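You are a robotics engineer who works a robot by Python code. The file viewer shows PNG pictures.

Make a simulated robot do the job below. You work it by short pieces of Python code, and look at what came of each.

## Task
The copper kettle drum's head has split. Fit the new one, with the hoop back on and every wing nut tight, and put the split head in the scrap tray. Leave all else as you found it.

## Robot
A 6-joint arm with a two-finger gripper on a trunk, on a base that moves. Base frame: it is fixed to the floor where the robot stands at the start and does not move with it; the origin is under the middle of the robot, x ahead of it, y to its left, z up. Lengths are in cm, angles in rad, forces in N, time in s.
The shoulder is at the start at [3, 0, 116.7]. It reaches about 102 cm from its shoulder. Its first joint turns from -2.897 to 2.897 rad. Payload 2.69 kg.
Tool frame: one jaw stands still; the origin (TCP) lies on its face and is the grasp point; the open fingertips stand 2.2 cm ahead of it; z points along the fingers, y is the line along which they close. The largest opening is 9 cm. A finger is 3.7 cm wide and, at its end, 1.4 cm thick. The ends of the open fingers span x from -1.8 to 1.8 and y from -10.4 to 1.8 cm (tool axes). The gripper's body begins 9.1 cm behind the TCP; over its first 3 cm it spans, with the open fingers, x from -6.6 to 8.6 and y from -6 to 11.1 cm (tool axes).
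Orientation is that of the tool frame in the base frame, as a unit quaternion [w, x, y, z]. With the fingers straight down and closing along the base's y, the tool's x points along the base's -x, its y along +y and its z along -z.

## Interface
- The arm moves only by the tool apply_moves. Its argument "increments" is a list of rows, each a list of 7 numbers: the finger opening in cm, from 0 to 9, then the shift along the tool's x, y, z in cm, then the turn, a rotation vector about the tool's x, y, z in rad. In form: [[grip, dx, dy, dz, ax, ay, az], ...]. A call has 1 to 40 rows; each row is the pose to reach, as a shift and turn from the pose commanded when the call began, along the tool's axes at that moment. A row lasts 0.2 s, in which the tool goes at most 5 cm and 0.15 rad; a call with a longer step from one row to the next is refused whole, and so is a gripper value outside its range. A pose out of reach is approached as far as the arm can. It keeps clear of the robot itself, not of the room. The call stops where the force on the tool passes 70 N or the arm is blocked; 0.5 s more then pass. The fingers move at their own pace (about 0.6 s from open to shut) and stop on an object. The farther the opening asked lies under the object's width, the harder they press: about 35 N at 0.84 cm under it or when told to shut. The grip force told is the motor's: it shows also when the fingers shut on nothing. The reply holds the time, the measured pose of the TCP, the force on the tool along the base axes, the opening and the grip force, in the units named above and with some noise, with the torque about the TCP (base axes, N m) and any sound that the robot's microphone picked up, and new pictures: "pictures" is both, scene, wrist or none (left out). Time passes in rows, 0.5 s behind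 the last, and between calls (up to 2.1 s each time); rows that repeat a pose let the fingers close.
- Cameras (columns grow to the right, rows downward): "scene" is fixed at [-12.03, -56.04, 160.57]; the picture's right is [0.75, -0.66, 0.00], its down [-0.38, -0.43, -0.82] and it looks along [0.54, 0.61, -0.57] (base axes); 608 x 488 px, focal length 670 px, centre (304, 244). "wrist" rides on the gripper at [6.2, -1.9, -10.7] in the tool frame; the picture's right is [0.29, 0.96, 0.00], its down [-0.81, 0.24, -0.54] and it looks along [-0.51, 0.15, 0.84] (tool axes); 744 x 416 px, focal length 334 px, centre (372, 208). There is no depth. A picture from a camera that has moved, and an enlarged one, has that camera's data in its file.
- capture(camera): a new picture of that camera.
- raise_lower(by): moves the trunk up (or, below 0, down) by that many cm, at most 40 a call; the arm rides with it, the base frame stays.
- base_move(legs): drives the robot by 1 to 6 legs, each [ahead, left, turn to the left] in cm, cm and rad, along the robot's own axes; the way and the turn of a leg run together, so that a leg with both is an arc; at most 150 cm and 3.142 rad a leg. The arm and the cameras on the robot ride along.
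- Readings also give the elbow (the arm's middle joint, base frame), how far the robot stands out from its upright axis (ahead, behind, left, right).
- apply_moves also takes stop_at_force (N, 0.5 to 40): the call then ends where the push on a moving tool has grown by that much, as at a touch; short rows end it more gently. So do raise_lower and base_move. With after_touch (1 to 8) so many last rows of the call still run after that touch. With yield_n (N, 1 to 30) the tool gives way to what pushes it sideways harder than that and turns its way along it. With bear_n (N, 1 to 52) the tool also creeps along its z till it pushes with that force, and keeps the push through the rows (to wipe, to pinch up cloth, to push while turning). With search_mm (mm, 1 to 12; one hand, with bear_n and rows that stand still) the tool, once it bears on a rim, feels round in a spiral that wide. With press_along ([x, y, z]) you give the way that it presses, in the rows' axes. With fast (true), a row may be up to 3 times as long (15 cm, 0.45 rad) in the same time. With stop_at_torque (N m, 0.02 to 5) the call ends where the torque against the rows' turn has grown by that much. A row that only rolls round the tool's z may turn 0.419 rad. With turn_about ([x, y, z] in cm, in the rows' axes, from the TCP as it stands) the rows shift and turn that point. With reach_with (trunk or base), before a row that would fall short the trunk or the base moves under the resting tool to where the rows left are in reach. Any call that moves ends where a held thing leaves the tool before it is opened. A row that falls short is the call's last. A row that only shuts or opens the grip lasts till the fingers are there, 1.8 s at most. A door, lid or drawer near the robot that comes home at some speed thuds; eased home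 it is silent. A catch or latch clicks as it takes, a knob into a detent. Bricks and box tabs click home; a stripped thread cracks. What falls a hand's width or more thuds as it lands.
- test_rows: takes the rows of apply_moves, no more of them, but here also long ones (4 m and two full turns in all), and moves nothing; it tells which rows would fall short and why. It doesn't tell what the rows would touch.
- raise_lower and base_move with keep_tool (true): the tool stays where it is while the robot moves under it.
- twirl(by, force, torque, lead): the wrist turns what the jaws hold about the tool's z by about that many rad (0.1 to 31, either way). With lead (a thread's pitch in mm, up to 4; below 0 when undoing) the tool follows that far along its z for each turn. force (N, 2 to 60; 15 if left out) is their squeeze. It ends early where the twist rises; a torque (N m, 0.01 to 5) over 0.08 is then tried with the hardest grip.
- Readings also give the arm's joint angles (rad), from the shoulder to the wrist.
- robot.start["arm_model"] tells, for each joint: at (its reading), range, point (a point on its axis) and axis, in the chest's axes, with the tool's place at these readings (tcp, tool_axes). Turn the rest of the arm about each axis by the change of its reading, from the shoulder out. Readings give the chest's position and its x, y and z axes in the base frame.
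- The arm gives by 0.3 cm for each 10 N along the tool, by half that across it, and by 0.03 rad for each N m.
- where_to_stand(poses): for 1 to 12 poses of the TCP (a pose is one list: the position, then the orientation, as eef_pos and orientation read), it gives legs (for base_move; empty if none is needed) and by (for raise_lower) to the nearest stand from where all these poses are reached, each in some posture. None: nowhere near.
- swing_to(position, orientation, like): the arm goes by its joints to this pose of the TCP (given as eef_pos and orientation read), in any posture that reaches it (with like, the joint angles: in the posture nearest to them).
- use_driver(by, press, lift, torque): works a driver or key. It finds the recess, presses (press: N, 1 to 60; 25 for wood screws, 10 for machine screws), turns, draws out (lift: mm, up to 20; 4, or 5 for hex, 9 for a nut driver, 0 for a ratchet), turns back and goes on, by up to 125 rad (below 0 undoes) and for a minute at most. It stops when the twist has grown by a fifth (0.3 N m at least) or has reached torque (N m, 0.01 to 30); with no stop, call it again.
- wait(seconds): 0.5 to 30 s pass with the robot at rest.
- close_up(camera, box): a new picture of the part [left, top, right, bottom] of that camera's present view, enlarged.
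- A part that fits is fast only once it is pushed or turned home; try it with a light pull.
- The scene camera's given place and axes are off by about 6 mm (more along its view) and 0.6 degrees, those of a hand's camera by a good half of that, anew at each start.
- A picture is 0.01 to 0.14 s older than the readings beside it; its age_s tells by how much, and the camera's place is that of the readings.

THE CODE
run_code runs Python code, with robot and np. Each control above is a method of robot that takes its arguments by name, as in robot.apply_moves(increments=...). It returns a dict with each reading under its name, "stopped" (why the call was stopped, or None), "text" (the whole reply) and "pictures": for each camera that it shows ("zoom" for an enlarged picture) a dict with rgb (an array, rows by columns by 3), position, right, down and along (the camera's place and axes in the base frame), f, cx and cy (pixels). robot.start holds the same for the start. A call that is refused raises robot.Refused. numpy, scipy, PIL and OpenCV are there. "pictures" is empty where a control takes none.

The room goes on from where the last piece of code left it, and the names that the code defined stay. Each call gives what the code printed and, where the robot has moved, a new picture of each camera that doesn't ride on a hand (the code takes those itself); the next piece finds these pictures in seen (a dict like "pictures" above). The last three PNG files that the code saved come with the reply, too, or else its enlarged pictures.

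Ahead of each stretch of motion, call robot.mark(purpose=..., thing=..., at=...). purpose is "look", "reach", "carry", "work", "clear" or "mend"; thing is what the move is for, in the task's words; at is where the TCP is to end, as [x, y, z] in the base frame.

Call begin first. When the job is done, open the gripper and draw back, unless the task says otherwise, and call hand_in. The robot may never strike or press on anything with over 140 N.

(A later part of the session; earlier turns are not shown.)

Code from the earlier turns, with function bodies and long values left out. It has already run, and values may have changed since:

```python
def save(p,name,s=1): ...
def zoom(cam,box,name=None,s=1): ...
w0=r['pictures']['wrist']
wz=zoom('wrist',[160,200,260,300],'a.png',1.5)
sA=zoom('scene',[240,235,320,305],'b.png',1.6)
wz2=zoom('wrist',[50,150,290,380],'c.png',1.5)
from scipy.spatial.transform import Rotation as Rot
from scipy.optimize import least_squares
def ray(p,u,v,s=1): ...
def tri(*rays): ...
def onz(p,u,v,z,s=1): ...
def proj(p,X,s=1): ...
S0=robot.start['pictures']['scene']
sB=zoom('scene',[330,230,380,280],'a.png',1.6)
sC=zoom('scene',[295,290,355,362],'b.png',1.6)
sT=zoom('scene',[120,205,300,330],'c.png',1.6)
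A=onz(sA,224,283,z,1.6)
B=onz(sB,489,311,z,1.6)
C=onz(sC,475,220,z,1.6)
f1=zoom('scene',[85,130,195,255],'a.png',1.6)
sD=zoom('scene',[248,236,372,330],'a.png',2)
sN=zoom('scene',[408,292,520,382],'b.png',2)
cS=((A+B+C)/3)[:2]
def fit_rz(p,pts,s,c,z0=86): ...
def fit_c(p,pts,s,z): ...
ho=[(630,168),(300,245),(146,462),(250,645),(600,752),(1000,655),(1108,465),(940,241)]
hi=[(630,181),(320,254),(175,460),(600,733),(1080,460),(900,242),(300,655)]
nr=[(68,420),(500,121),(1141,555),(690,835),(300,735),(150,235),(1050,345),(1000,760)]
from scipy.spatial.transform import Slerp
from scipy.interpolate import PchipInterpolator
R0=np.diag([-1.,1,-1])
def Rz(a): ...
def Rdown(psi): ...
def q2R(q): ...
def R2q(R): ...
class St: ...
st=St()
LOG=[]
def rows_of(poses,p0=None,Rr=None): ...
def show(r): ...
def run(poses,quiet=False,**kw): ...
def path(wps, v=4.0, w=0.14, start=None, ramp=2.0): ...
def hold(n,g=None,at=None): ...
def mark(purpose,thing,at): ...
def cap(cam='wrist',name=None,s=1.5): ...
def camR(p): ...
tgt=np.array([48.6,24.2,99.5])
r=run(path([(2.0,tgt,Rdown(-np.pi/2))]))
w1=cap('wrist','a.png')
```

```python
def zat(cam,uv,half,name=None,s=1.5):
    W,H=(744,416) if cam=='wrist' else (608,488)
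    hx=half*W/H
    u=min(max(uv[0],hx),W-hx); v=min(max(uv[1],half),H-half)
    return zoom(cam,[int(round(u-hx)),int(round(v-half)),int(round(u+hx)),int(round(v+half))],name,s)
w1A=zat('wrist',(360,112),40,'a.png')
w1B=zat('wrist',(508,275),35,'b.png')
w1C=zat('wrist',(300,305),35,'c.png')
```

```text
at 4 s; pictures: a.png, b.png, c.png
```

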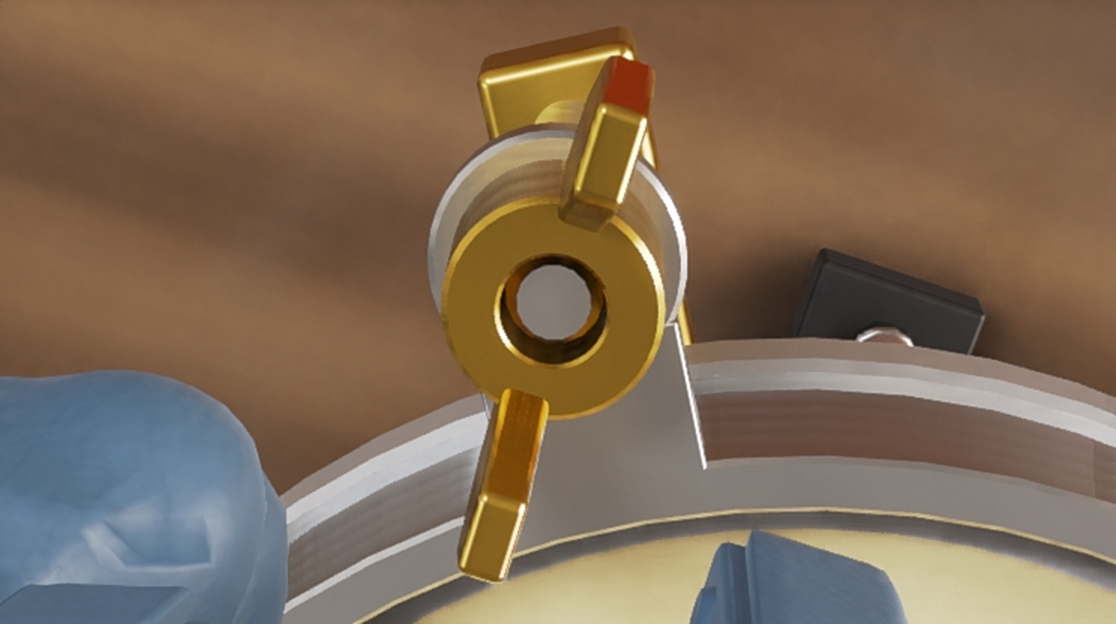

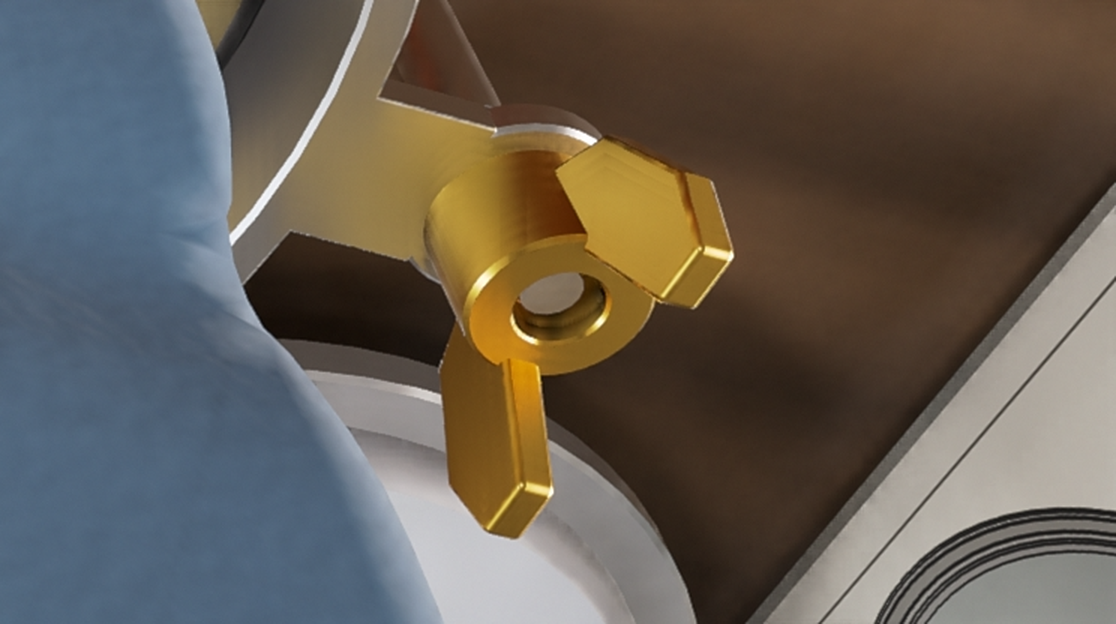

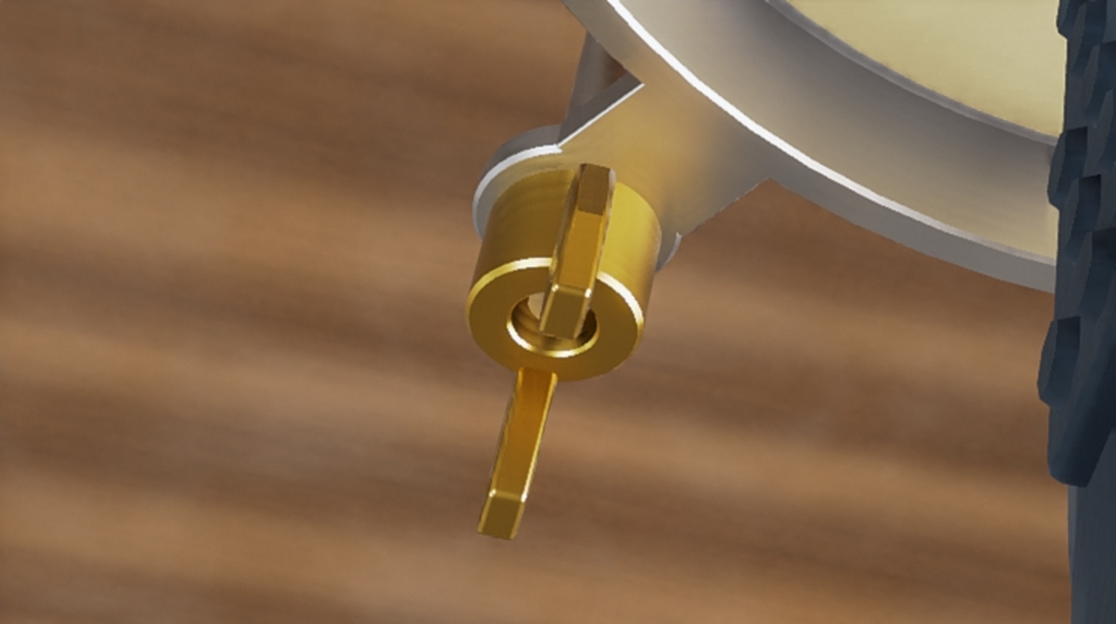

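```python
s1F=zat('scene',(250,195),42,'a.png',1.8)
s1G=zat('scene',(265,150),90,'b.png',1.8)
w1F=zat('wrist',(340,210),110,'c.png')
P1=(st.p.copy(),st.last)
```

```text
at 4 s; pictures: a.png, b.png, c.png
```

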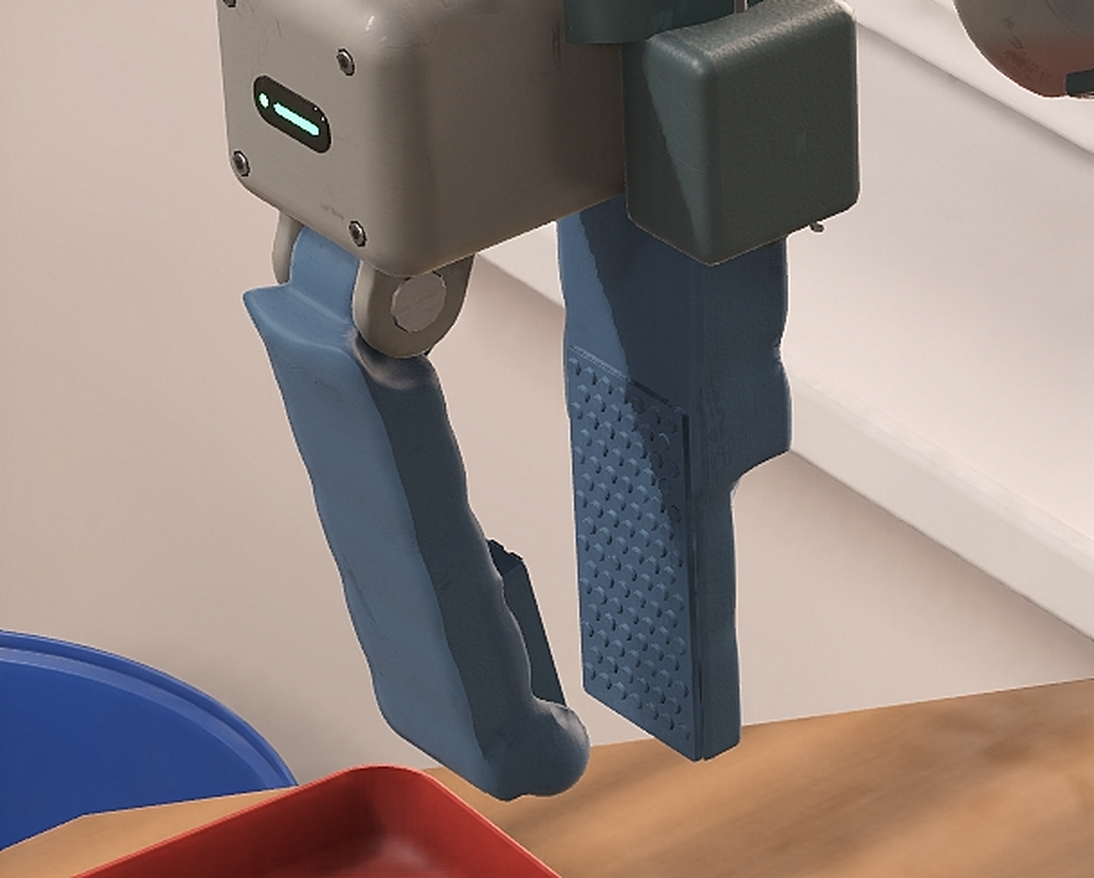

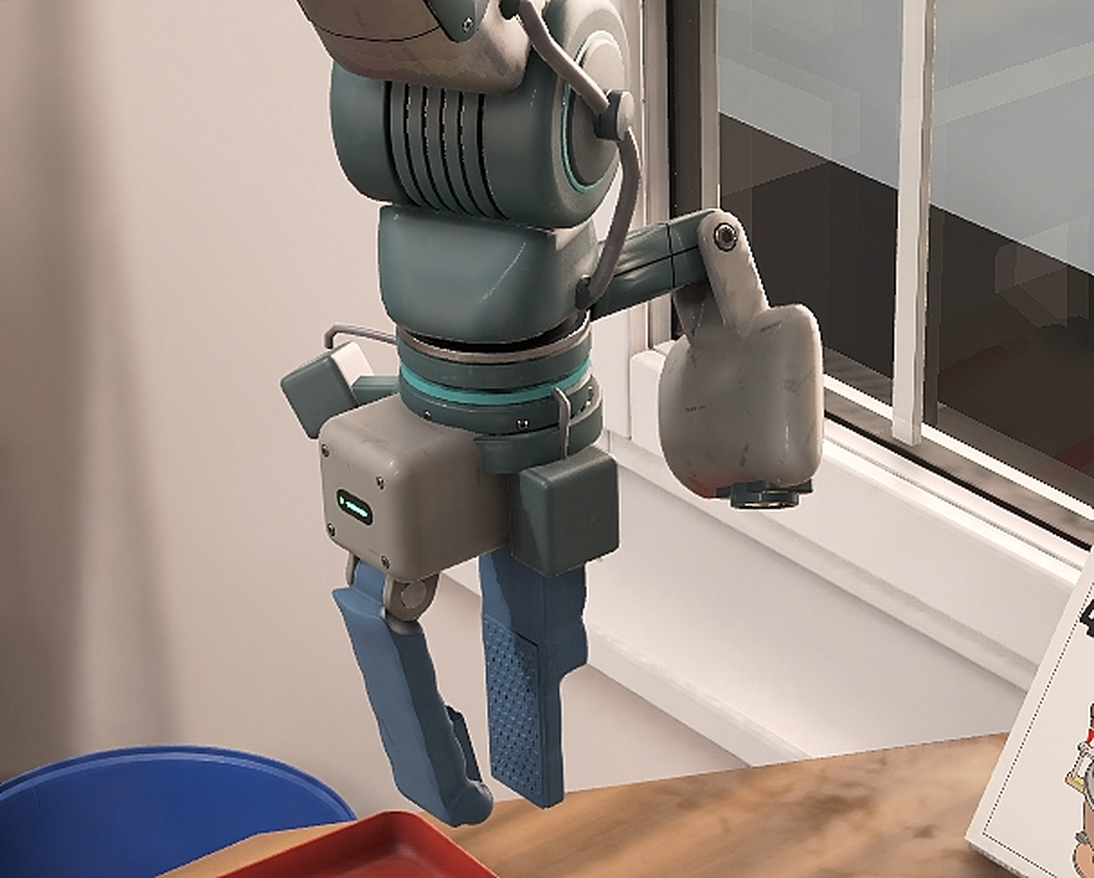

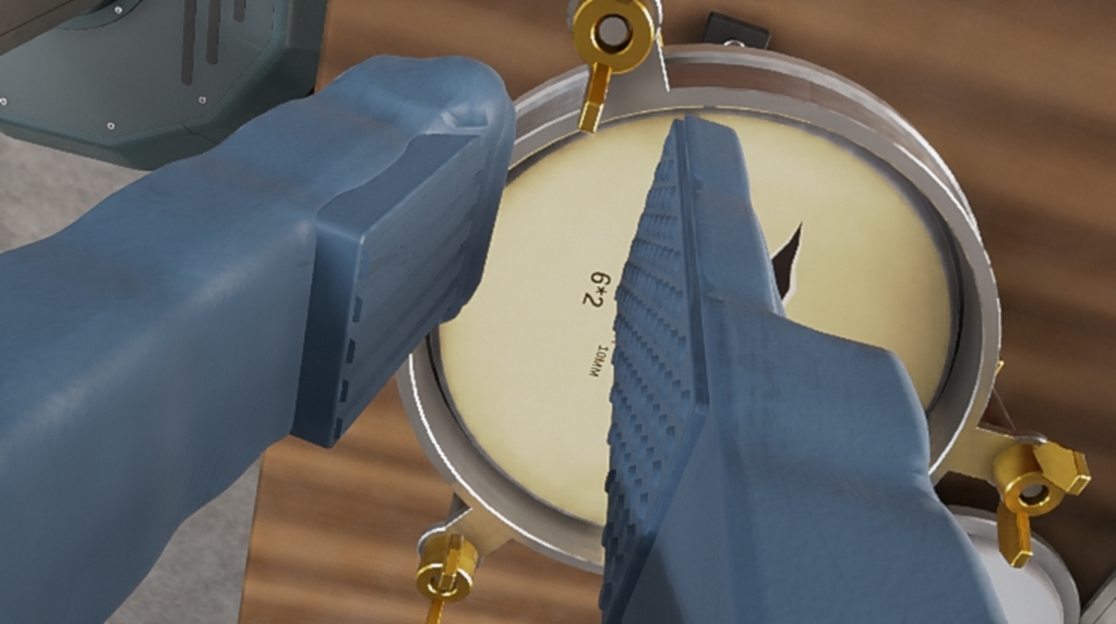

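```python
OBS=[]
def ob(name,p,u,v,s): OBS.append((name,{k:p[k] for k in p if k!='rgb'},u/s,v/s))
for n,p,u,v,s in [('A',wz,554,396,1.5),('A',sA,224,283,1.6),('A',w1A,553,310,1.5),
 ('A1',wz,409,429,1.5),('A1',sA,281,265,1.6),('A1',w1A,492,538,1.5),
 ('A2',wz,633,479,1.5),('A2',sA,163,180,1.6),('A2',w1A,612,155,1.5),
 ('B',sB,489,311,1.6),('B',w1B,561,308,1.5),('B1',sB,585,284,1.6),('B1',w1B,519,511,1.5),('B2',sB,402,170,1.6),('B2',w1B,698,279,1.5),
 ('C',sC,475,220,1.6),('C',w1C,554,322,1.5),('C1',sC,545,210,1.6),('C1',w1C,501,517,1.5),('C2',sC,407,109,1.6),('C2',w1C,565,313,1.5),
 ('k',wz,349,522,1.5),('k',sA,697,363,1.6),('k',w1F,802,220,1.5),('d',wz,71,430,1.5),('d',sA,831,507,1.6)]: ob(n,p,u,v,s)
def is_scene(p): return abs(p['position'][2]-160.57)<0.01
cal=np.zeros(12)
def fix(p,c=None):
    c=cal if c is None else c
    e=c[6:] if is_scene(p) else c[:6]
    Rc=camR(p); q=dict(p); q['position']=p['position']+Rc@e[:3]; Rn=Rc@Rot.from_rotvec(e[3:]).as_matrix()
    q['right'],q['down'],q['along']=Rn.T; return q
def BA(extra=None,verbose=True):
    global cal,PT
    names=sorted({o[0] for o in OBS})
    x0=np.concatenate([cal]+[tri(*[ray(fix(p),u,v) for n,p,u,v in OBS if n==k])[0] for k in names])
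    def f(x):
        c=x[:12];X=dict(zip(names,x[12:].reshape(-1,3)));res=[]
        for n,p,u,v in OBS:
            q=fix(p,c); d=(X[n]-q['position'])@q['along']
            res+=list((proj(q,X[n])-[u,v])/q['f']*d/0.03)
        res+=list(c/np.array([.25,.25,.35,.005,.005,.005,.5,.5,.9,.008,.008,.008]))
        res+=[(X['A'][2]-X['B'][2])/.02,(X['A'][2]-X['C'][2])/.02]
        if extra: res+=extra(X,c)
        return np.array(res)
    r=least_squares(f,x0); cal=r.x[:12]; PT=dict(zip(names,r.x[12:].reshape(-1,3)))
    sd=np.sqrt(np.diag(np.linalg.inv(r.jac.T@r.jac)))
    if verbose:
        print('rms',np.sqrt(np.mean(r.fun**2)),'cal',cal,'\nsd',sd[:12])
        for i,k in enumerate(names): print(k,PT[k],sd[12+3*i:15+3*i])
    return r
r=BA()
print(np.linalg.norm(PT['A']-PT['B']),np.linalg.norm(PT['A']-PT['C']),np.linalg.norm(PT['C']-PT['B']))
Rm=q2R(P1[1]['orientation']);pm=np.array(P1[1]['eef_pos'])
for nm,a,b in [('tipcorner',(680,119),(585,692)),('padtop',(704,405),(569,348))]:
    X,e=tri(ray(fix(w1F),*a,1.5),ray(fix(s1F),*b,1.8));print(nm,Rm.T@(X-pm),e)
def onplane(p,u,v,s,p0,n):
    o,d=ray(p,u,v,s); return o+d*((p0-o)@n)/(d@n)
print('far tip corner',Rm.T@(onplane(fix(s1F),694,760,1.8,pm,Rm[:,1])-pm))
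for uv in [(694,760),(740,742),(735,490),(790,450),(418,302),(590,750),(575,785),(545,796),(500,798),(540,703),(565,703),(520,560),(480,760),(365,380),(400,275),(400,20)]:
    print(uv,Rm.T@(onplane(fix(s1F),*uv,1.8,pm-1.7*Rm[:,0],Rm[:,0])-pm))
```

```text
rms 0.3463013025324259 cal [ 0.082 -0.091  0.069  0.003  0.002  0.005  0.373 -0.449  0.31   0.009  0.001  0.003] 
sd [0.142 0.175 0.248 0.004 0.003 0.003 0.367 0.375 0.814 0.003 0.003 0.003]
A [47.869 24.284 89.111] [0.106 0.06  0.358]
A1 [47.862 22.74  90.292] [0.107 0.057 0.352]
A2 [47.916 25.865 90.321] [0.111 0.067 0.354]
B [63.694 14.652 89.112] [0.223 0.122 0.36 ]
B1 [63.651 13.099 90.317] [0.223 0.128 0.359]
B2 [63.72  16.224 90.335] [0.224 0.118 0.36 ]
C [47.451  5.759 89.114] [0.111 0.132 0.357]
C1 [47.406  4.189 90.331] [0.112 0.144 0.35 ]
C2 [47.484  7.334 90.325] [0.108 0.123 0.348]
d [53.538 15.711 86.522] [0.148 0.085 0.375]
k [54.45  20.094 86.539] [0.153 0.076 0.378]
18.52567111747927 18.529469694892615 18.518258015040114
tipcorner [1.592 0.183 2.461] [0.02, 0.02]
padtop [ 1.606  0.193 -4.228] [0.0, 0.0]
far tip corner [-1.55  -0.     2.253]
(694, 760) [-1.7   -0.117  2.13 ]
(740, 742) [-1.7    0.873  2.2  ]
(735, 490) [-1.7    0.956 -2.673]
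(790, 450) [-1.7    2.137 -2.967]
(418, 302) [-1.7   -5.141 -8.467]
(590, 750) [-1.7   -2.267  1.003]
(575, 785) [-1.7   -2.61   1.539]
(545, 796) [-1.7   -3.232  1.483]
(500, 798) [-1.7   -4.141  1.123]
(540, 703) [-1.7   -3.23  -0.322]
(565, 703) [-1.7   -2.726 -0.107]
(520, 560) [-1.7   -3.471 -3.134]
(480, 760) [-1.7   -4.494  0.233]
(365, 380) [-1.7   -6.232 -7.502]
(400, 275) [-1.7   -5.446 -9.054]
(400, 20) [ -1.7    -5.14  -13.306]
at 4 s; pictures: none, as the robot has not moved
```

```python
for uv in [(557,172),(602,137),(688,175),(703,250),(665,303),(586,250)]:
    print(uv,onplane(fix(w1B),*uv,1.5,PT['B']-[0.15,0,0],np.array([1,-0.02,0]))-PT['B'])
for uv in [(477,493),(527,505),(459,570),(505,582),(600,105),(646,120),(612,57),(656,68),(442,310),(664,310)]:
    print(uv,onz(fix(w1A),*uv,90.31,1.5)-PT['A'],onz(fix(w1A),*uv,89.11,1.5)-PT['A'])
tgt=np.array([47.88,24.3+2.45,93.8])
r=run(path([(4.9,tgt,Rdown(-0.02))]))
w2=cap('wrist','a.png')
def offs(p): print('cam off cmd',st.R.T@(p['position']-st.p),'meas',q2R(st.last['orientation']).T@(p['position']-st.last['eef_pos']))
offs(w2)
w2A=zat('wrist',proj(fix(w2),PT['A']),50,'b.png')
s2F=zat('scene',proj(fix(S0),PT['A']+[0,0,3]),42,'c.png',1.8)
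P2=(st.p.copy(),st.last)
```

```text
(557, 172) [-0.133  0.855 -0.971]
(602, 137) [-0.119  1.527 -0.734]
(688, 175) [-0.107  2.16   0.507]
(703, 250) [-0.112  1.895  1.222]
(665, 303) [-0.125  1.247  1.241]
(586, 250) [-0.135  0.729  0.002]
(477, 493) [-0.233 -1.214  1.199] [-0.184 -1.652 -0.001]
(527, 505) [ 0.172 -1.196  1.199] [ 0.246 -1.633 -0.001]
(459, 570) [-0.207 -1.879  1.199] [-0.156 -2.358 -0.001]
(505, 582) [ 0.174 -1.871  1.199] [ 0.248 -2.349 -0.001]
(600, 105) [-0.124  1.898  1.199] [-0.068  1.649 -0.001]
(646, 120) [0.228 1.894 1.199] [ 0.306  1.645 -0.001]
(612, 57) [-0.134  2.244  1.199] [-0.079  2.016 -0.001]
(656, 68) [0.193 2.263 1.199] [ 0.268  2.037 -0.001]
(442, 310) [-0.858  0.111  1.199] [-0.847 -0.247 -0.001]
(664, 310) [0.762 0.599 1.199] [ 0.872  0.271 -0.001]
t 7.3 pos [47.66, 26.76, 93.86] dpos [-0.22  0.01  0.06] drot [-0.002  0.002  0.002] 
   F [0.1, -0.3, 0.9] T [0.0, 0.02, -0.01] open 4.87 ff 0.0 q [-0.539, 0.646, 0.0, 1.904, 0.0, 0.59, 0.559] STOP: None
    {"joints allow a turn about the tool's z of": [2.443, -3.491]}
cam off cmd [  6.185  -1.794 -10.79 ] meas [  5.99   -1.809 -10.715]
at 7 s; pictures: scene, a.png, b.png, c.png
```

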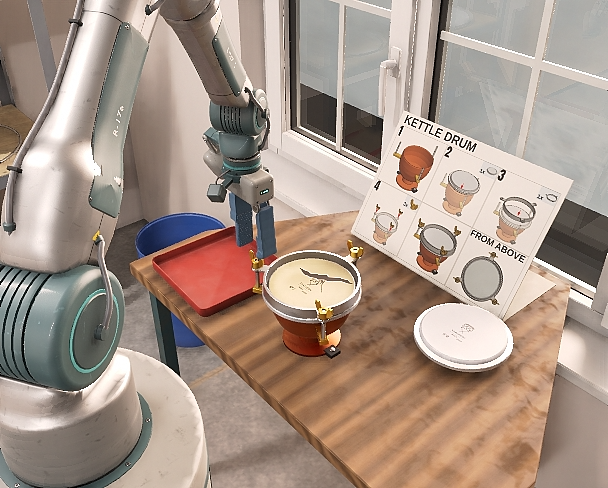

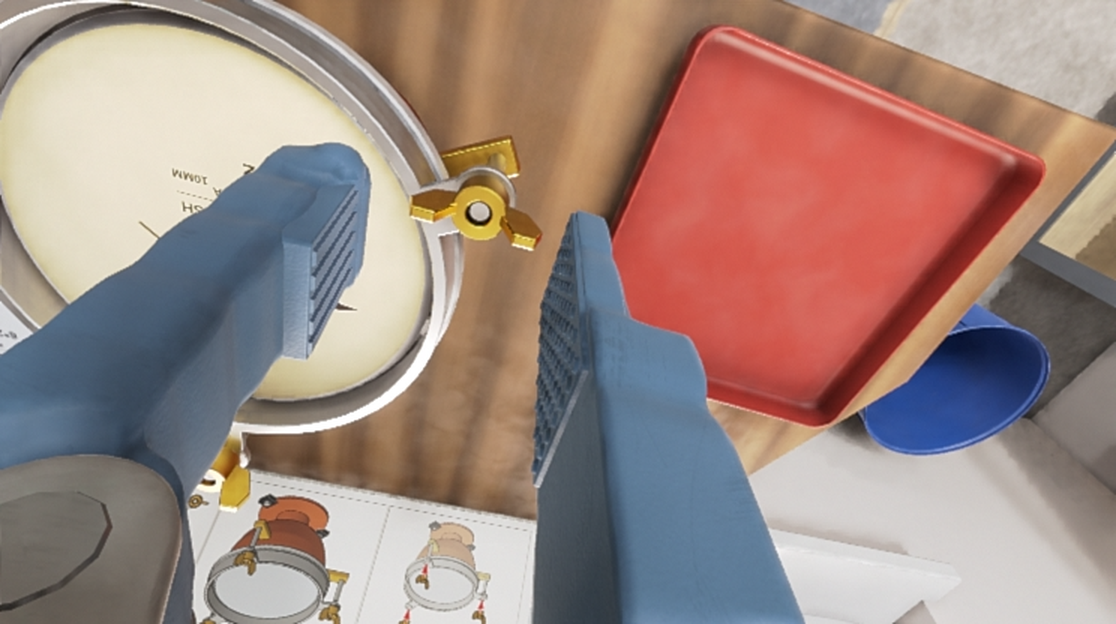

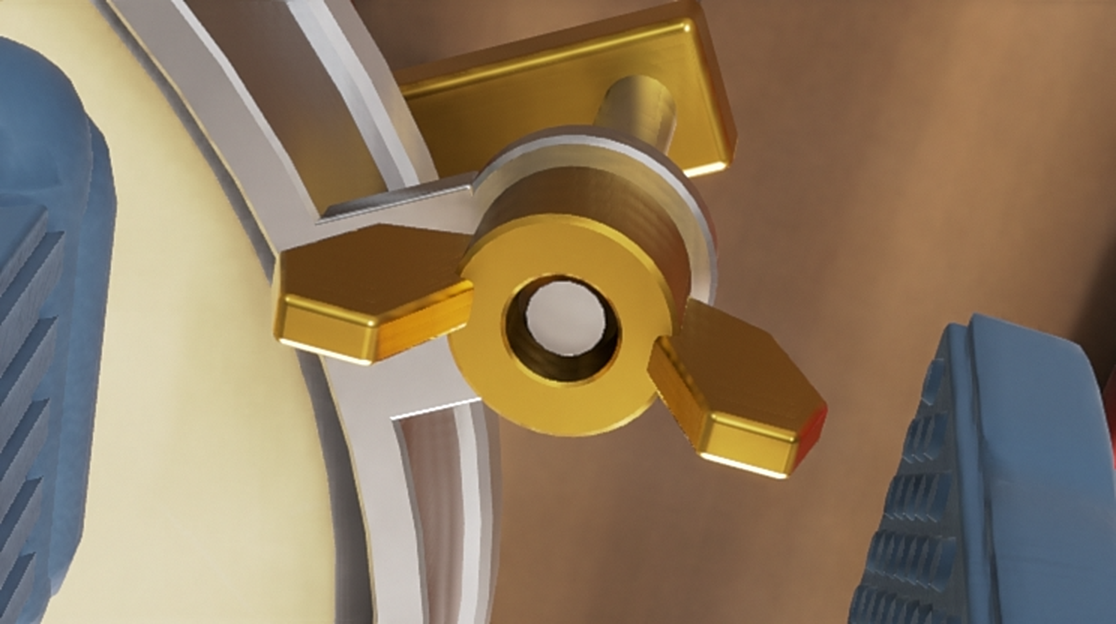

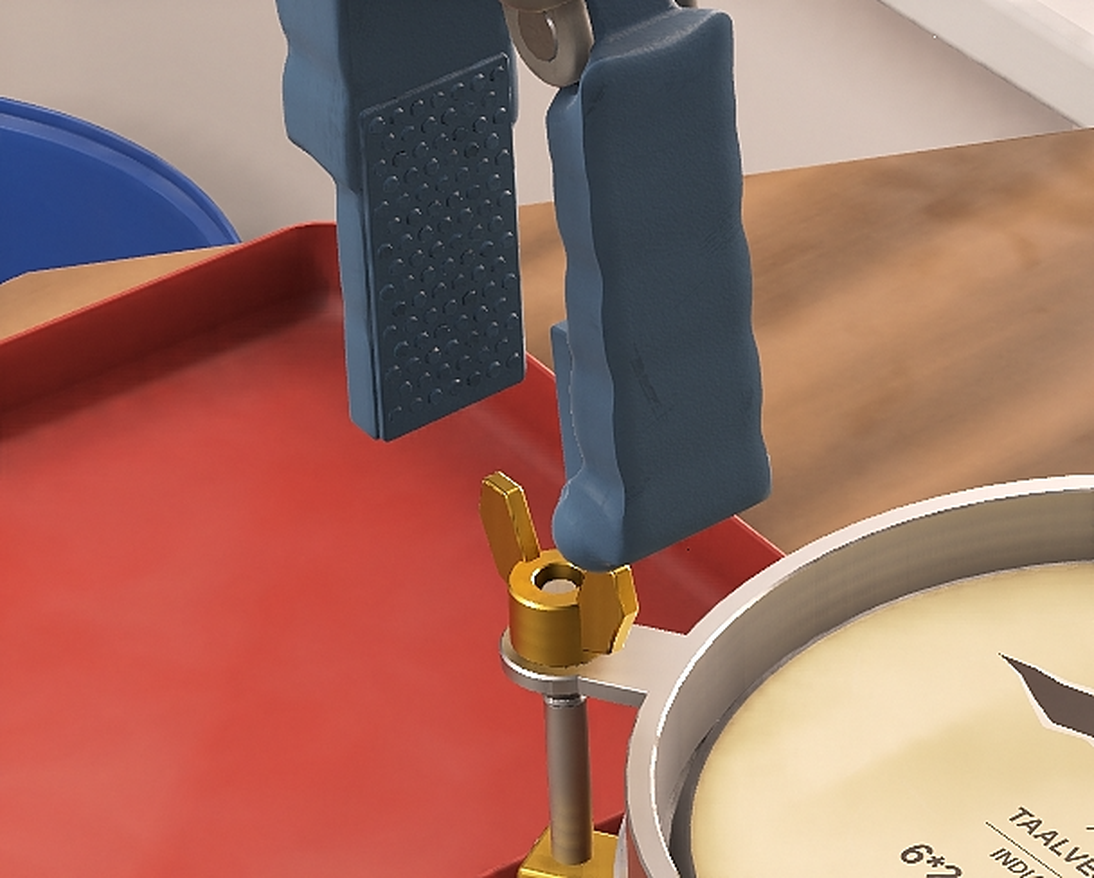

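```python
for n,p,u,v,s in [('A',w2A,561,329,1.5),('A1',w2A,327,329,1.5),('A2',w2A,748,445,1.5),('k',w2,358,309,1.5)]: ob(n,p,u,v,s)
MOUNT=np.array([6.17,-1.86,-10.7])
RTC=Rot.from_matrix([q2R(r_['orientation']).T@camR(p_) for r_,p_ in [(robot.start,w0),(P1[1],w1),(P2[1],w2)]]).mean().as_matrix()
print(RTC.T,[Rot.from_matrix(q2R(r_['orientation']).T@camR(p_)@RTC.T).as_rotvec() for r_,p_ in [(robot.start,w0),(P1[1],w1),(P2[1],w2)]])
def tcp_of(p):
    R=Rot.from_matrix(camR(p)@RTC.T).as_matrix(); return p['position']-R@MOUNT,R
FO=[(w0,f1,1.6,[(382,608),(483,570)]),(w1,s1F,1.8,[(585,692),(694,760)]),(w2,s2F,1.8,[(388,440),(523,381)])]
def extra(X,c):
    res=[]
    for w,sp,s,uvs in FO:
        t,R=tcp_of(w); q=fix(sp,c)
        m=np.mean([proj(q,t+R@np.array([sx*1.55,0.12,2.2]),s) for sx in (1,-1)],0)
        res+=list((m-np.mean(uvs,0))/s/q['f']*115/0.07)
    return res
r=BA(extra)
t,R=tcp_of(w2);print(t,t-st.p,Rot.from_matrix(R@st.R.T).as_rotvec())
t1,R1=tcp_of(w1)
for nm,a,b in [('tipcorner',(680,119),(585,692)),('padtop',(704,405),(569,348))]:
    X,e=tri(ray(fix(w1F),*a,1.5),ray(fix(s1F),*b,1.8));print(nm,R1.T@(X-t1),e)
print('nut in tool',R.T@(PT['A']-t))
for uv in [(388,440),(352,425),(552,525),(562,555),(585,570),(612,570),(625,545),(567,482),(552,328),(535,35)]:
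    print(uv,R.T@(onplane(fix(s2F),*uv,1.8,t+1.6*R[:,0],R[:,0])-t))
print('table corner',tri(ray(fix(w0),681,243,1.3),ray(fix(sT),51,366,1.6)))
print('tray',tri(ray(fix(w2),712,26,1.5),ray(fix(sT),445,614,1.6)),tri(ray(fix(w2),1044,162,1.5),ray(fix(sT),174,343,1.6)))
print('card',tri(ray(fix(wz2),797,571,1.5),ray(fix(sB),417,28,1.6)))
```

```text
[[ 0.287  0.958  0.   ]
 [-0.808  0.242 -0.537]
 [-0.514  0.154  0.844]] [array([-0.001,  0.   , -0.001]), array([ 0.002, -0.   ,  0.001]), array([-0.001,  0.   , -0.   ])]
rms 0.5115338774790842 cal [ 0.142 -0.107 -0.06  -0.001  0.001  0.002  0.681 -0.269  0.975  0.012 -0.002  0.   ] 
sd [0.042 0.071 0.077 0.003 0.001 0.002 0.31  0.313 0.341 0.003 0.003 0.002]
A [47.891 24.33  89.337] [0.029 0.024 0.075]
A1 [47.885 22.786 90.484] [0.031 0.024 0.07 ]
A2 [47.938 25.902 90.51 ] [0.031 0.027 0.07 ]
B [63.65  14.772 89.344] [0.077 0.061 0.078]
B1 [63.605 13.226 90.557] [0.079 0.063 0.088]
B2 [63.667 16.34  90.57 ] [0.08  0.058 0.088]
C [47.496  5.83  89.346] [0.046 0.06  0.076]
C1 [47.45   4.263 90.57 ] [0.049 0.066 0.08 ]
C2 [47.526  7.401 90.553] [0.045 0.059 0.078]
d [53.538 15.776 86.784] [0.056 0.036 0.088]
k [54.441 20.15  86.799] [0.05  0.03  0.086]
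[47.839 26.82  93.875] [-0.041  0.07   0.075] [-0.001  0.002  0.002]
tipcorner [1.617 0.136 2.298] [0.01, 0.01]
padtop [ 1.632  0.146 -4.342] [0.0, 0.0]
nut in tool [-0.106 -2.484  4.54 ]
(388, 440) [ 1.6   -0.064  2.148]
(352, 425) [1.6   1.029 2.4  ]
(552, 525) [ 1.6   -4.835  1.394]
(562, 555) [ 1.6   -5.082  1.879]
(585, 570) [ 1.6   -5.725  1.84 ]
(612, 570) [ 1.6   -6.496  1.422]
(625, 545) [ 1.6   -6.894  0.698]
(567, 482) [ 1.6   -5.328  0.254]
(552, 328) [ 1.6   -5.114 -2.718]
(535, 35) [ 1.6   -5.04  -8.309]
table corner (array([37.651, 56.578, 76.058]), [0.21, 0.21])
tray (array([40.664, 32.842, 76.564]), [0.08, 0.08]) (array([41.756, 53.256, 76.968]), [0.17, 0.17])
card (array([83.372, 35.22 , 74.815]), [0.01, 0.01])
at 7 s; pictures: none, as the robot has not moved
```

```python
NUT={k:(PT[k]+PT[k+'1']+PT[k+'2'])[:2]/3 for k in 'ABC'}; ZN=89.34
print(NUT)
def npose(c,psi,z,h,g,dx=0):
    R=Rdown(psi); return (g,np.array([c[0],c[1],z])+R[:,1]*h+R[:,0]*dx,R)
c=NUT['A']; psi=-0.02
mark('reach','wing nut',npose(c,psi,90.6,2.08,0)[1])
ps=path([npose(c,psi,90.6,2.35,4.9)],v=1.3,ramp=1.5)+[npose(c,psi,90.6,2.12,3.3)]+[npose(c,psi,90.6,2.05,3.3)]*4
r=run(ps)
w3=cap('wrist'); t,R=tcp_of(w3);print(t,t-st.p,Rot.from_matrix(R@st.R.T).as_rotvec())
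w3A=zat('wrist',proj(fix(w3),PT['A']),75,'a.png')
s3F=zat('scene',proj(fix(S0),PT['A']+[0,0,1]),40,'b.png',1.8)
print(proj(fix(w3A),PT['A'],1.5))
```

```text
{'A': array([47.905, 24.339]), 'B': array([63.641, 14.779]), 'C': array([47.491,  5.832])}
t 9.5 pos [47.75, 26.28, 90.63] dpos [-0.196 -0.109  0.03 ] drot [0.004 0.006 0.002] 
   F [1.7, 1.2, -0.3] T [0.18, -0.03, 0.03] open 3.97 ff 27.5 q [-0.529, 0.707, 0.0, 1.906, 0.01, 0.527, 0.541] STOP: None
    {'mean force': [0.67, 0.12, 0.21], "joints allow a turn about the tool's z of": [2.443, -3.491]}
[47.921 26.33  90.556] [-0.025 -0.059 -0.044] [ 0.003  0.006 -0.001]
[557.692 310.512]
at 10 s; pictures: scene, a.png, b.png
```

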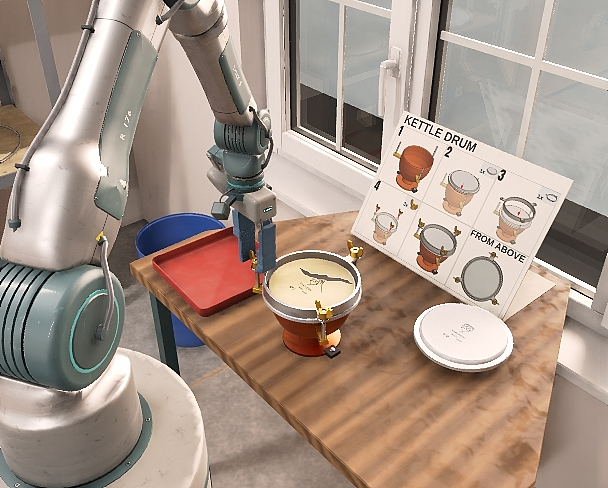

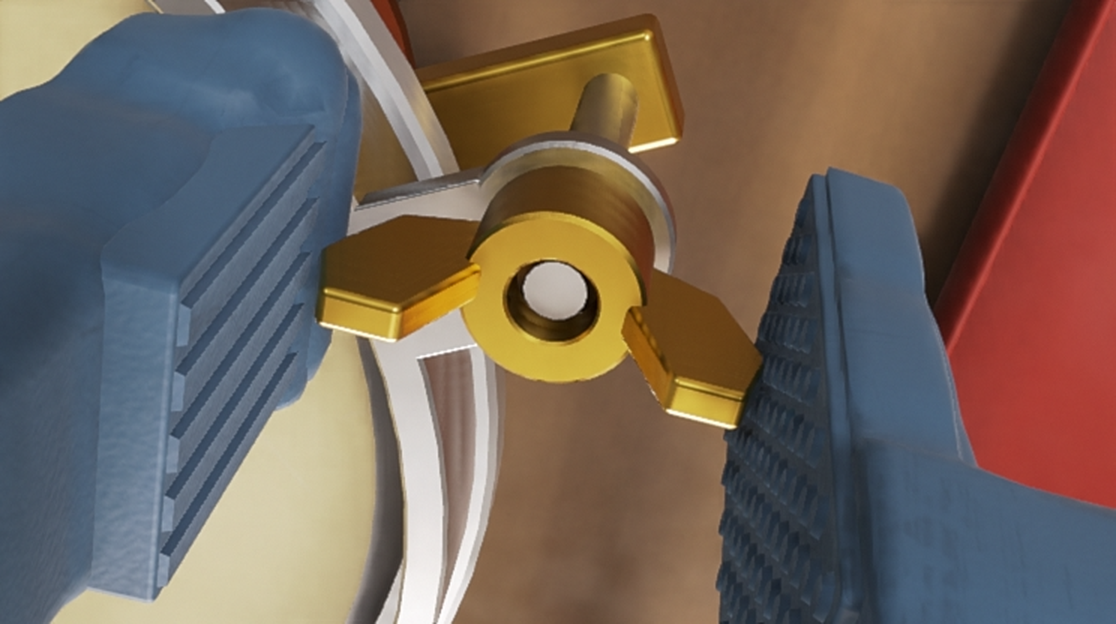

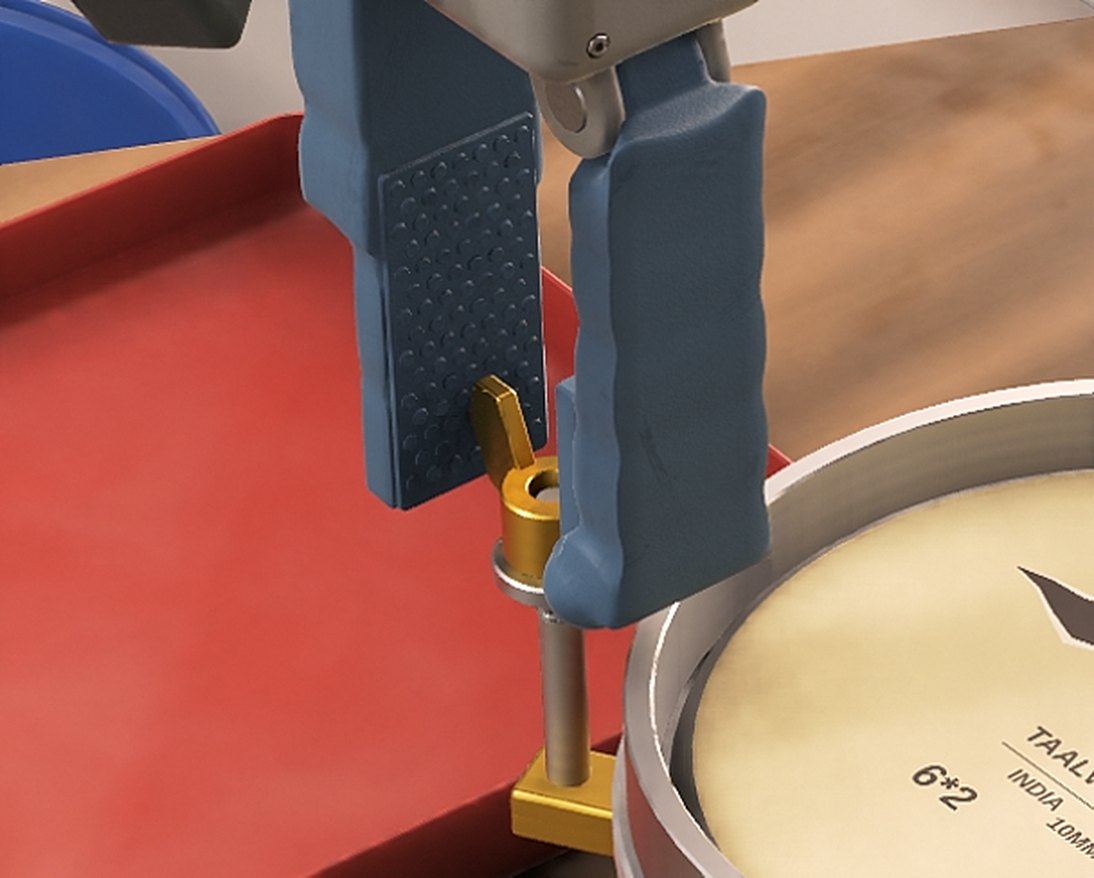

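```python
def turn(c,psi0,psi1,z0,z1,h,g,w=0.38,ramp=1.5,h1=None):
    n=int(np.ceil(abs(psi1-psi0)/w+ramp)); k=np.arange(n)+0.5
    sp=np.minimum(1,np.minimum(k,n-k)/ramp) if ramp else np.ones(n); u=np.cumsum(sp)/sp.sum()
    h1=h if h1 is None else h1
    return [npose(c,psi0+(psi1-psi0)*x,z0+(z1-z0)*x,h+(h1-h)*x,g) for x in u]
mark('work','wing nut',npose(c,psi+np.pi,90.7,2.05,0)[1])
r=run(turn(c,psi,psi+0.25,90.6,90.6,2.05,3.0,w=0.12,ramp=1))
r=run(turn(c,psi+0.25,psi+np.pi,90.6,90.7,2.05,3.0),stop_at_torque=1.2)
w4=cap('wrist'); t,R=tcp_of(w4);print(t,t-st.p,Rot.from_matrix(R@st.R.T).as_rotvec())
w4A=zat('wrist',proj(fix(w4),PT['A']),75,'a.png')
s4F=zat('scene',proj(fix(S0),PT['A']+[0,0,1]),40,'b.png',1.8)
print(proj(fix(w4A),PT['A'],1.5))
```

```text
t 10.6 pos [47.26, 26.3, 90.37] dpos [-0.177 -0.035 -0.23 ] drot [ 0.005  0.011 -0.016] 
   F [-3.2, -2.1, -0.6] T [0.21, 0.13, -0.42] open 3.93 ff 32.8 q [-0.532, 0.705, 0.0, 1.916, 0.014, 0.524, 0.307] STOP: None
    {"joints allow a turn about the tool's z of": [2.618, -3.316]}
Traceback (most recent call last):
  File "code16", line 8, in <module>
    r=run(turn(c,psi+0.25,psi+np.pi,90.6,90.7,2.05,3.0),stop_at_torque=1.2)
  File "code9", line 30, in run
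    r=robot.apply_moves(increments=rows_of(poses),**kw)
Refused: row 2 steps farther than a row can; nothing moved
at 11 s; pictures: scene
```

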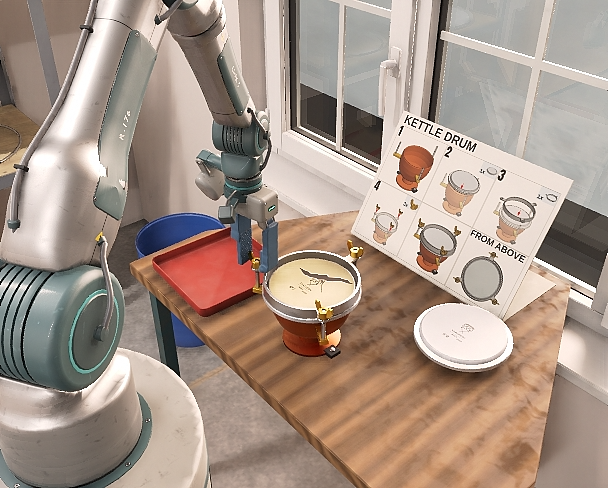

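```python
w4=cap('wrist'); t,R=tcp_of(w4);print(t,t-st.p,Rot.from_matrix(R@st.R.T).as_rotvec())
w4A=zat('wrist',proj(fix(w4),PT['A']),75,'a.png')
print(proj(fix(w4A),PT['A'],1.5))
```

```text
[47.402 26.249 90.431] [-0.035 -0.086 -0.169] [ 0.002  0.01  -0.014]
[556.65  310.064]
at 11 s; pictures: a.png
```

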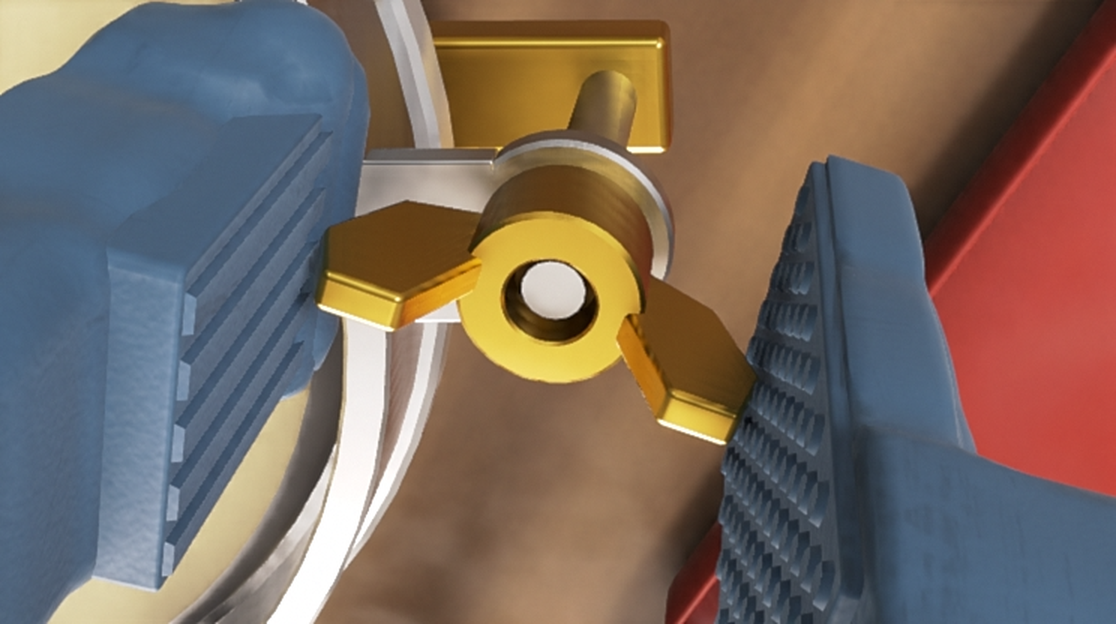

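```python
def run(poses,quiet=False,about=None,**kw):
    if about is None: rows=rows_of(poses)
    else:
        a=np.array(about,float); rows=rows_of([(g,p+R@a,R) for g,p,R in poses],st.p+st.R@a); kw['turn_about']=[float(x) for x in a]
    r=robot.apply_moves(increments=rows,**kw)
    if r['stopped']:
        st.p,st.R=tcp_of(cap()); st.g=poses[-1][0]
    else:
        st.g,st.p,st.R=poses[-1][0],np.array(poses[-1][1],float),poses[-1][2].copy()
    st.last=r; LOG.append((st.p.copy(),st.R.copy(),{k:v for k,v in r.items() if k!='pictures'}))
    if not quiet: show(r)
    return r
ps=turn(c,psi+0.25,psi+0.7,90.6,90.6,2.05,3.0,w=0.149,ramp=0)+turn(c,psi+0.7,psi+np.pi,90.6,90.7,2.05,3.0,w=0.3,ramp=1)
try:
    r=run(ps,about=[0,-2.05,0],stop_at_torque=1.0)
except robot.Refused as e:
    print(e)
    r=run(turn(c,psi+0.25,psi+np.pi,90.6,90.7,2.05,3.0,w=0.148,ramp=1),stop_at_torque=1.0)
w5=cap('wrist'); t,R=tcp_of(w5);print(t,t-st.p,Rot.from_matrix(R@st.R.T).as_rotvec())
w5A=zat('wrist',proj(fix(w5),PT['A']),75,'a.png')
s5F=zoom('scene',[240,235,320,305],'b.png',1.6)
print(proj(fix(w5A),PT['A'],1.5))
```

```text
row 6 steps farther than a row can; nothing moved
t 15.3 pos [47.91, 22.3, 90.45] dpos [ 0.046  0.01  -0.25 ] drot [-0.006 -0.002 -0.004] 
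   F [6.9, 0.8, 0.7] T [-0.15, -0.13, -0.18] open 3.88 ff 32.4 q [-0.464, 0.681, 0.0, 1.97, -0.017, 0.489, -2.639] STOP: None
    {"joints allow a turn about the tool's z of": [5.585, -0.349]}
[48.124 22.281 90.48 ] [ 0.261 -0.009 -0.22 ] [-0.008 -0.002 -0.002]
[558.29  311.936]
at 15 s; pictures: scene, a.png, b.png
```

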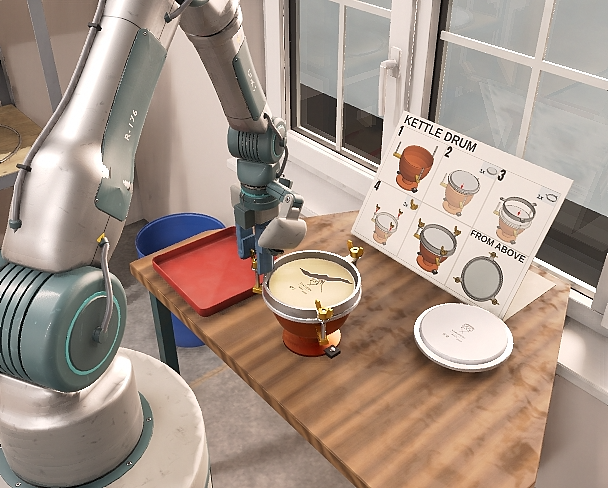

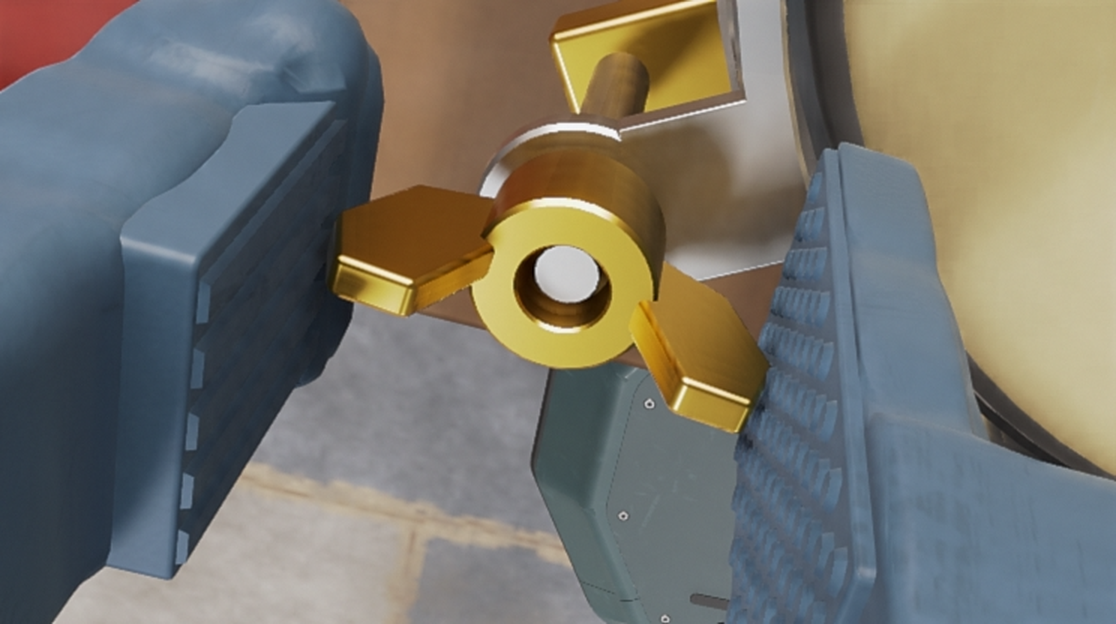

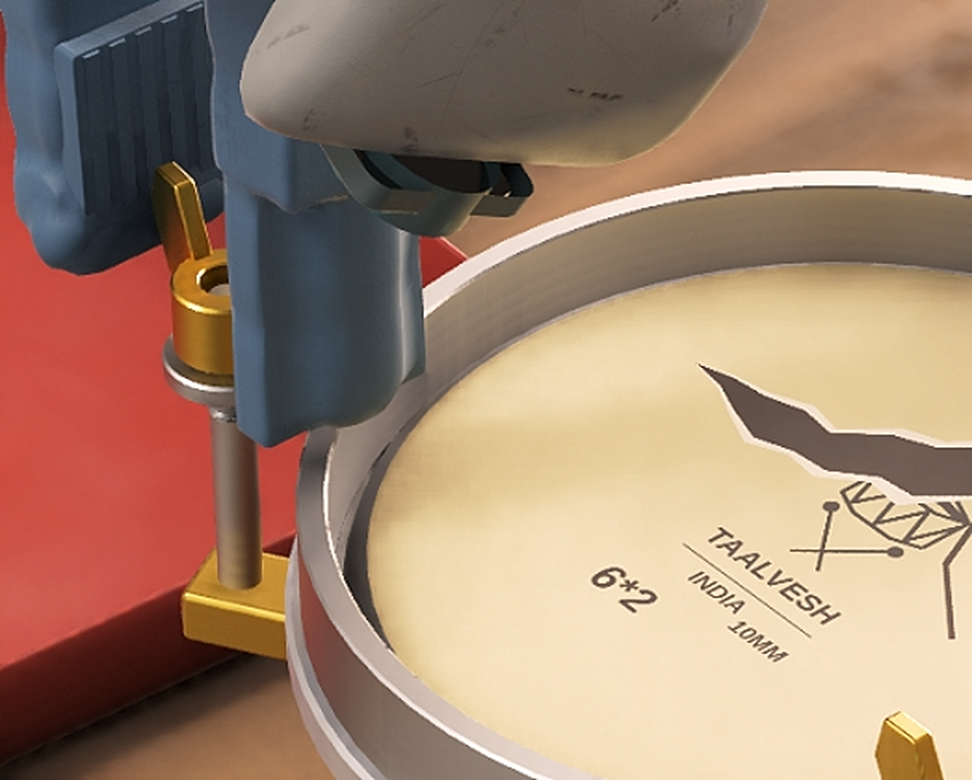

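```python
H=2.03
def axis_torque(r,c):
    F=np.array(r.get('mean force',r['contact_force'])); d=(st.p[:2]-c)/100
    return r['wrist_torque'][2]+d[0]*F[1]-d[1]*F[0]
def stroke(c,pa,pb,pc,z0,z1,g=3.4,pull=0.0,w=0.36,zs=None,**kw):
    # from psi=pa (gripping) release, go to pb, grip, turn to pc
    ps=[npose(c,pa,z0 if zs is None else zs,H+0.1,5.1),npose(c,pa,z0,2.55,5.1)]
    ps+=turn(c,pa,pb,z0,z0,2.55,5.1,w=0.43,ramp=1.5)
    ps+=[npose(c,pb,z0,H+0.05,g)]+[npose(c,pb,z0,H,g)]*2
    tt=turn(c,pb,pc,z0,z1,H,g,w=w,ramp=1.5)
    for i,k in ((-3,.3),(-2,.7),(-1,1)): tt[i][1][2]+=pull*k
    return run(ps+tt,fast=True,**kw)
zg=90.62
mark('work','wing nut',npose(c,psi+np.pi,91.5,H,0)[1])
for i in range(2):
    r=stroke(c,psi+np.pi,psi-0.04,psi-0.04+np.pi,zg,zg+0.06,pull=0.25); zg+=0.06; psi-=0.04
    w=cap('wrist'); t,R=tcp_of(w);print(t,t-st.p,Rot.from_matrix(R@st.R.T).as_rotvec(),axis_torque(r,c))
NB=[186,119,454,269]
w6A=zat('wrist',proj(fix(w),PT['A']),75,'a.png')
s6F=zoom('scene',[240,235,320,305],'b.png',1.6)
print(proj(fix(w),PT['A']),proj(fix(w6A),PT['A'],1.5))
```

```text
t 20.6 pos [47.71, 22.3, 90.63] dpos [-0.073 -0.013 -0.3  ] drot [-0.006  0.004  0.002] 
   F [2.5, 0.2, -9.2] T [-0.24, 0.02, -0.08] open 3.98 ff 20.2 q [-0.464, 0.677, 0.0, 1.972, -0.009, 0.494, -2.613] STOP: None
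    {"joints allow a turn about the tool's z of": [5.585, -0.349]}
[47.907 22.404 90.603] [ 0.124  0.091 -0.327] [-0.005  0.003  0.003] -0.029584776464594995
t 26.0 pos [47.77, 22.26, 90.76] dpos [ 0.068 -0.059 -0.23 ] drot [-0.01  0.   -0.  ] 
   F [5.3, -2.0, -6.2] T [-0.3, 0.02, -0.15] open 3.98 ff 21.2 q [-0.466, 0.675, 0.0, 1.974, -0.012, 0.492, -2.566] STOP: None
    {"joints allow a turn about the tool's z of": [5.585, -0.349]}
[47.917 22.336 90.778] [ 0.215  0.017 -0.212] [-0.005  0.002  0.001] -0.03889426514187608
[319.952 176.646] [557.782 310.569]
at 26 s; pictures: scene, a.png, b.png
```

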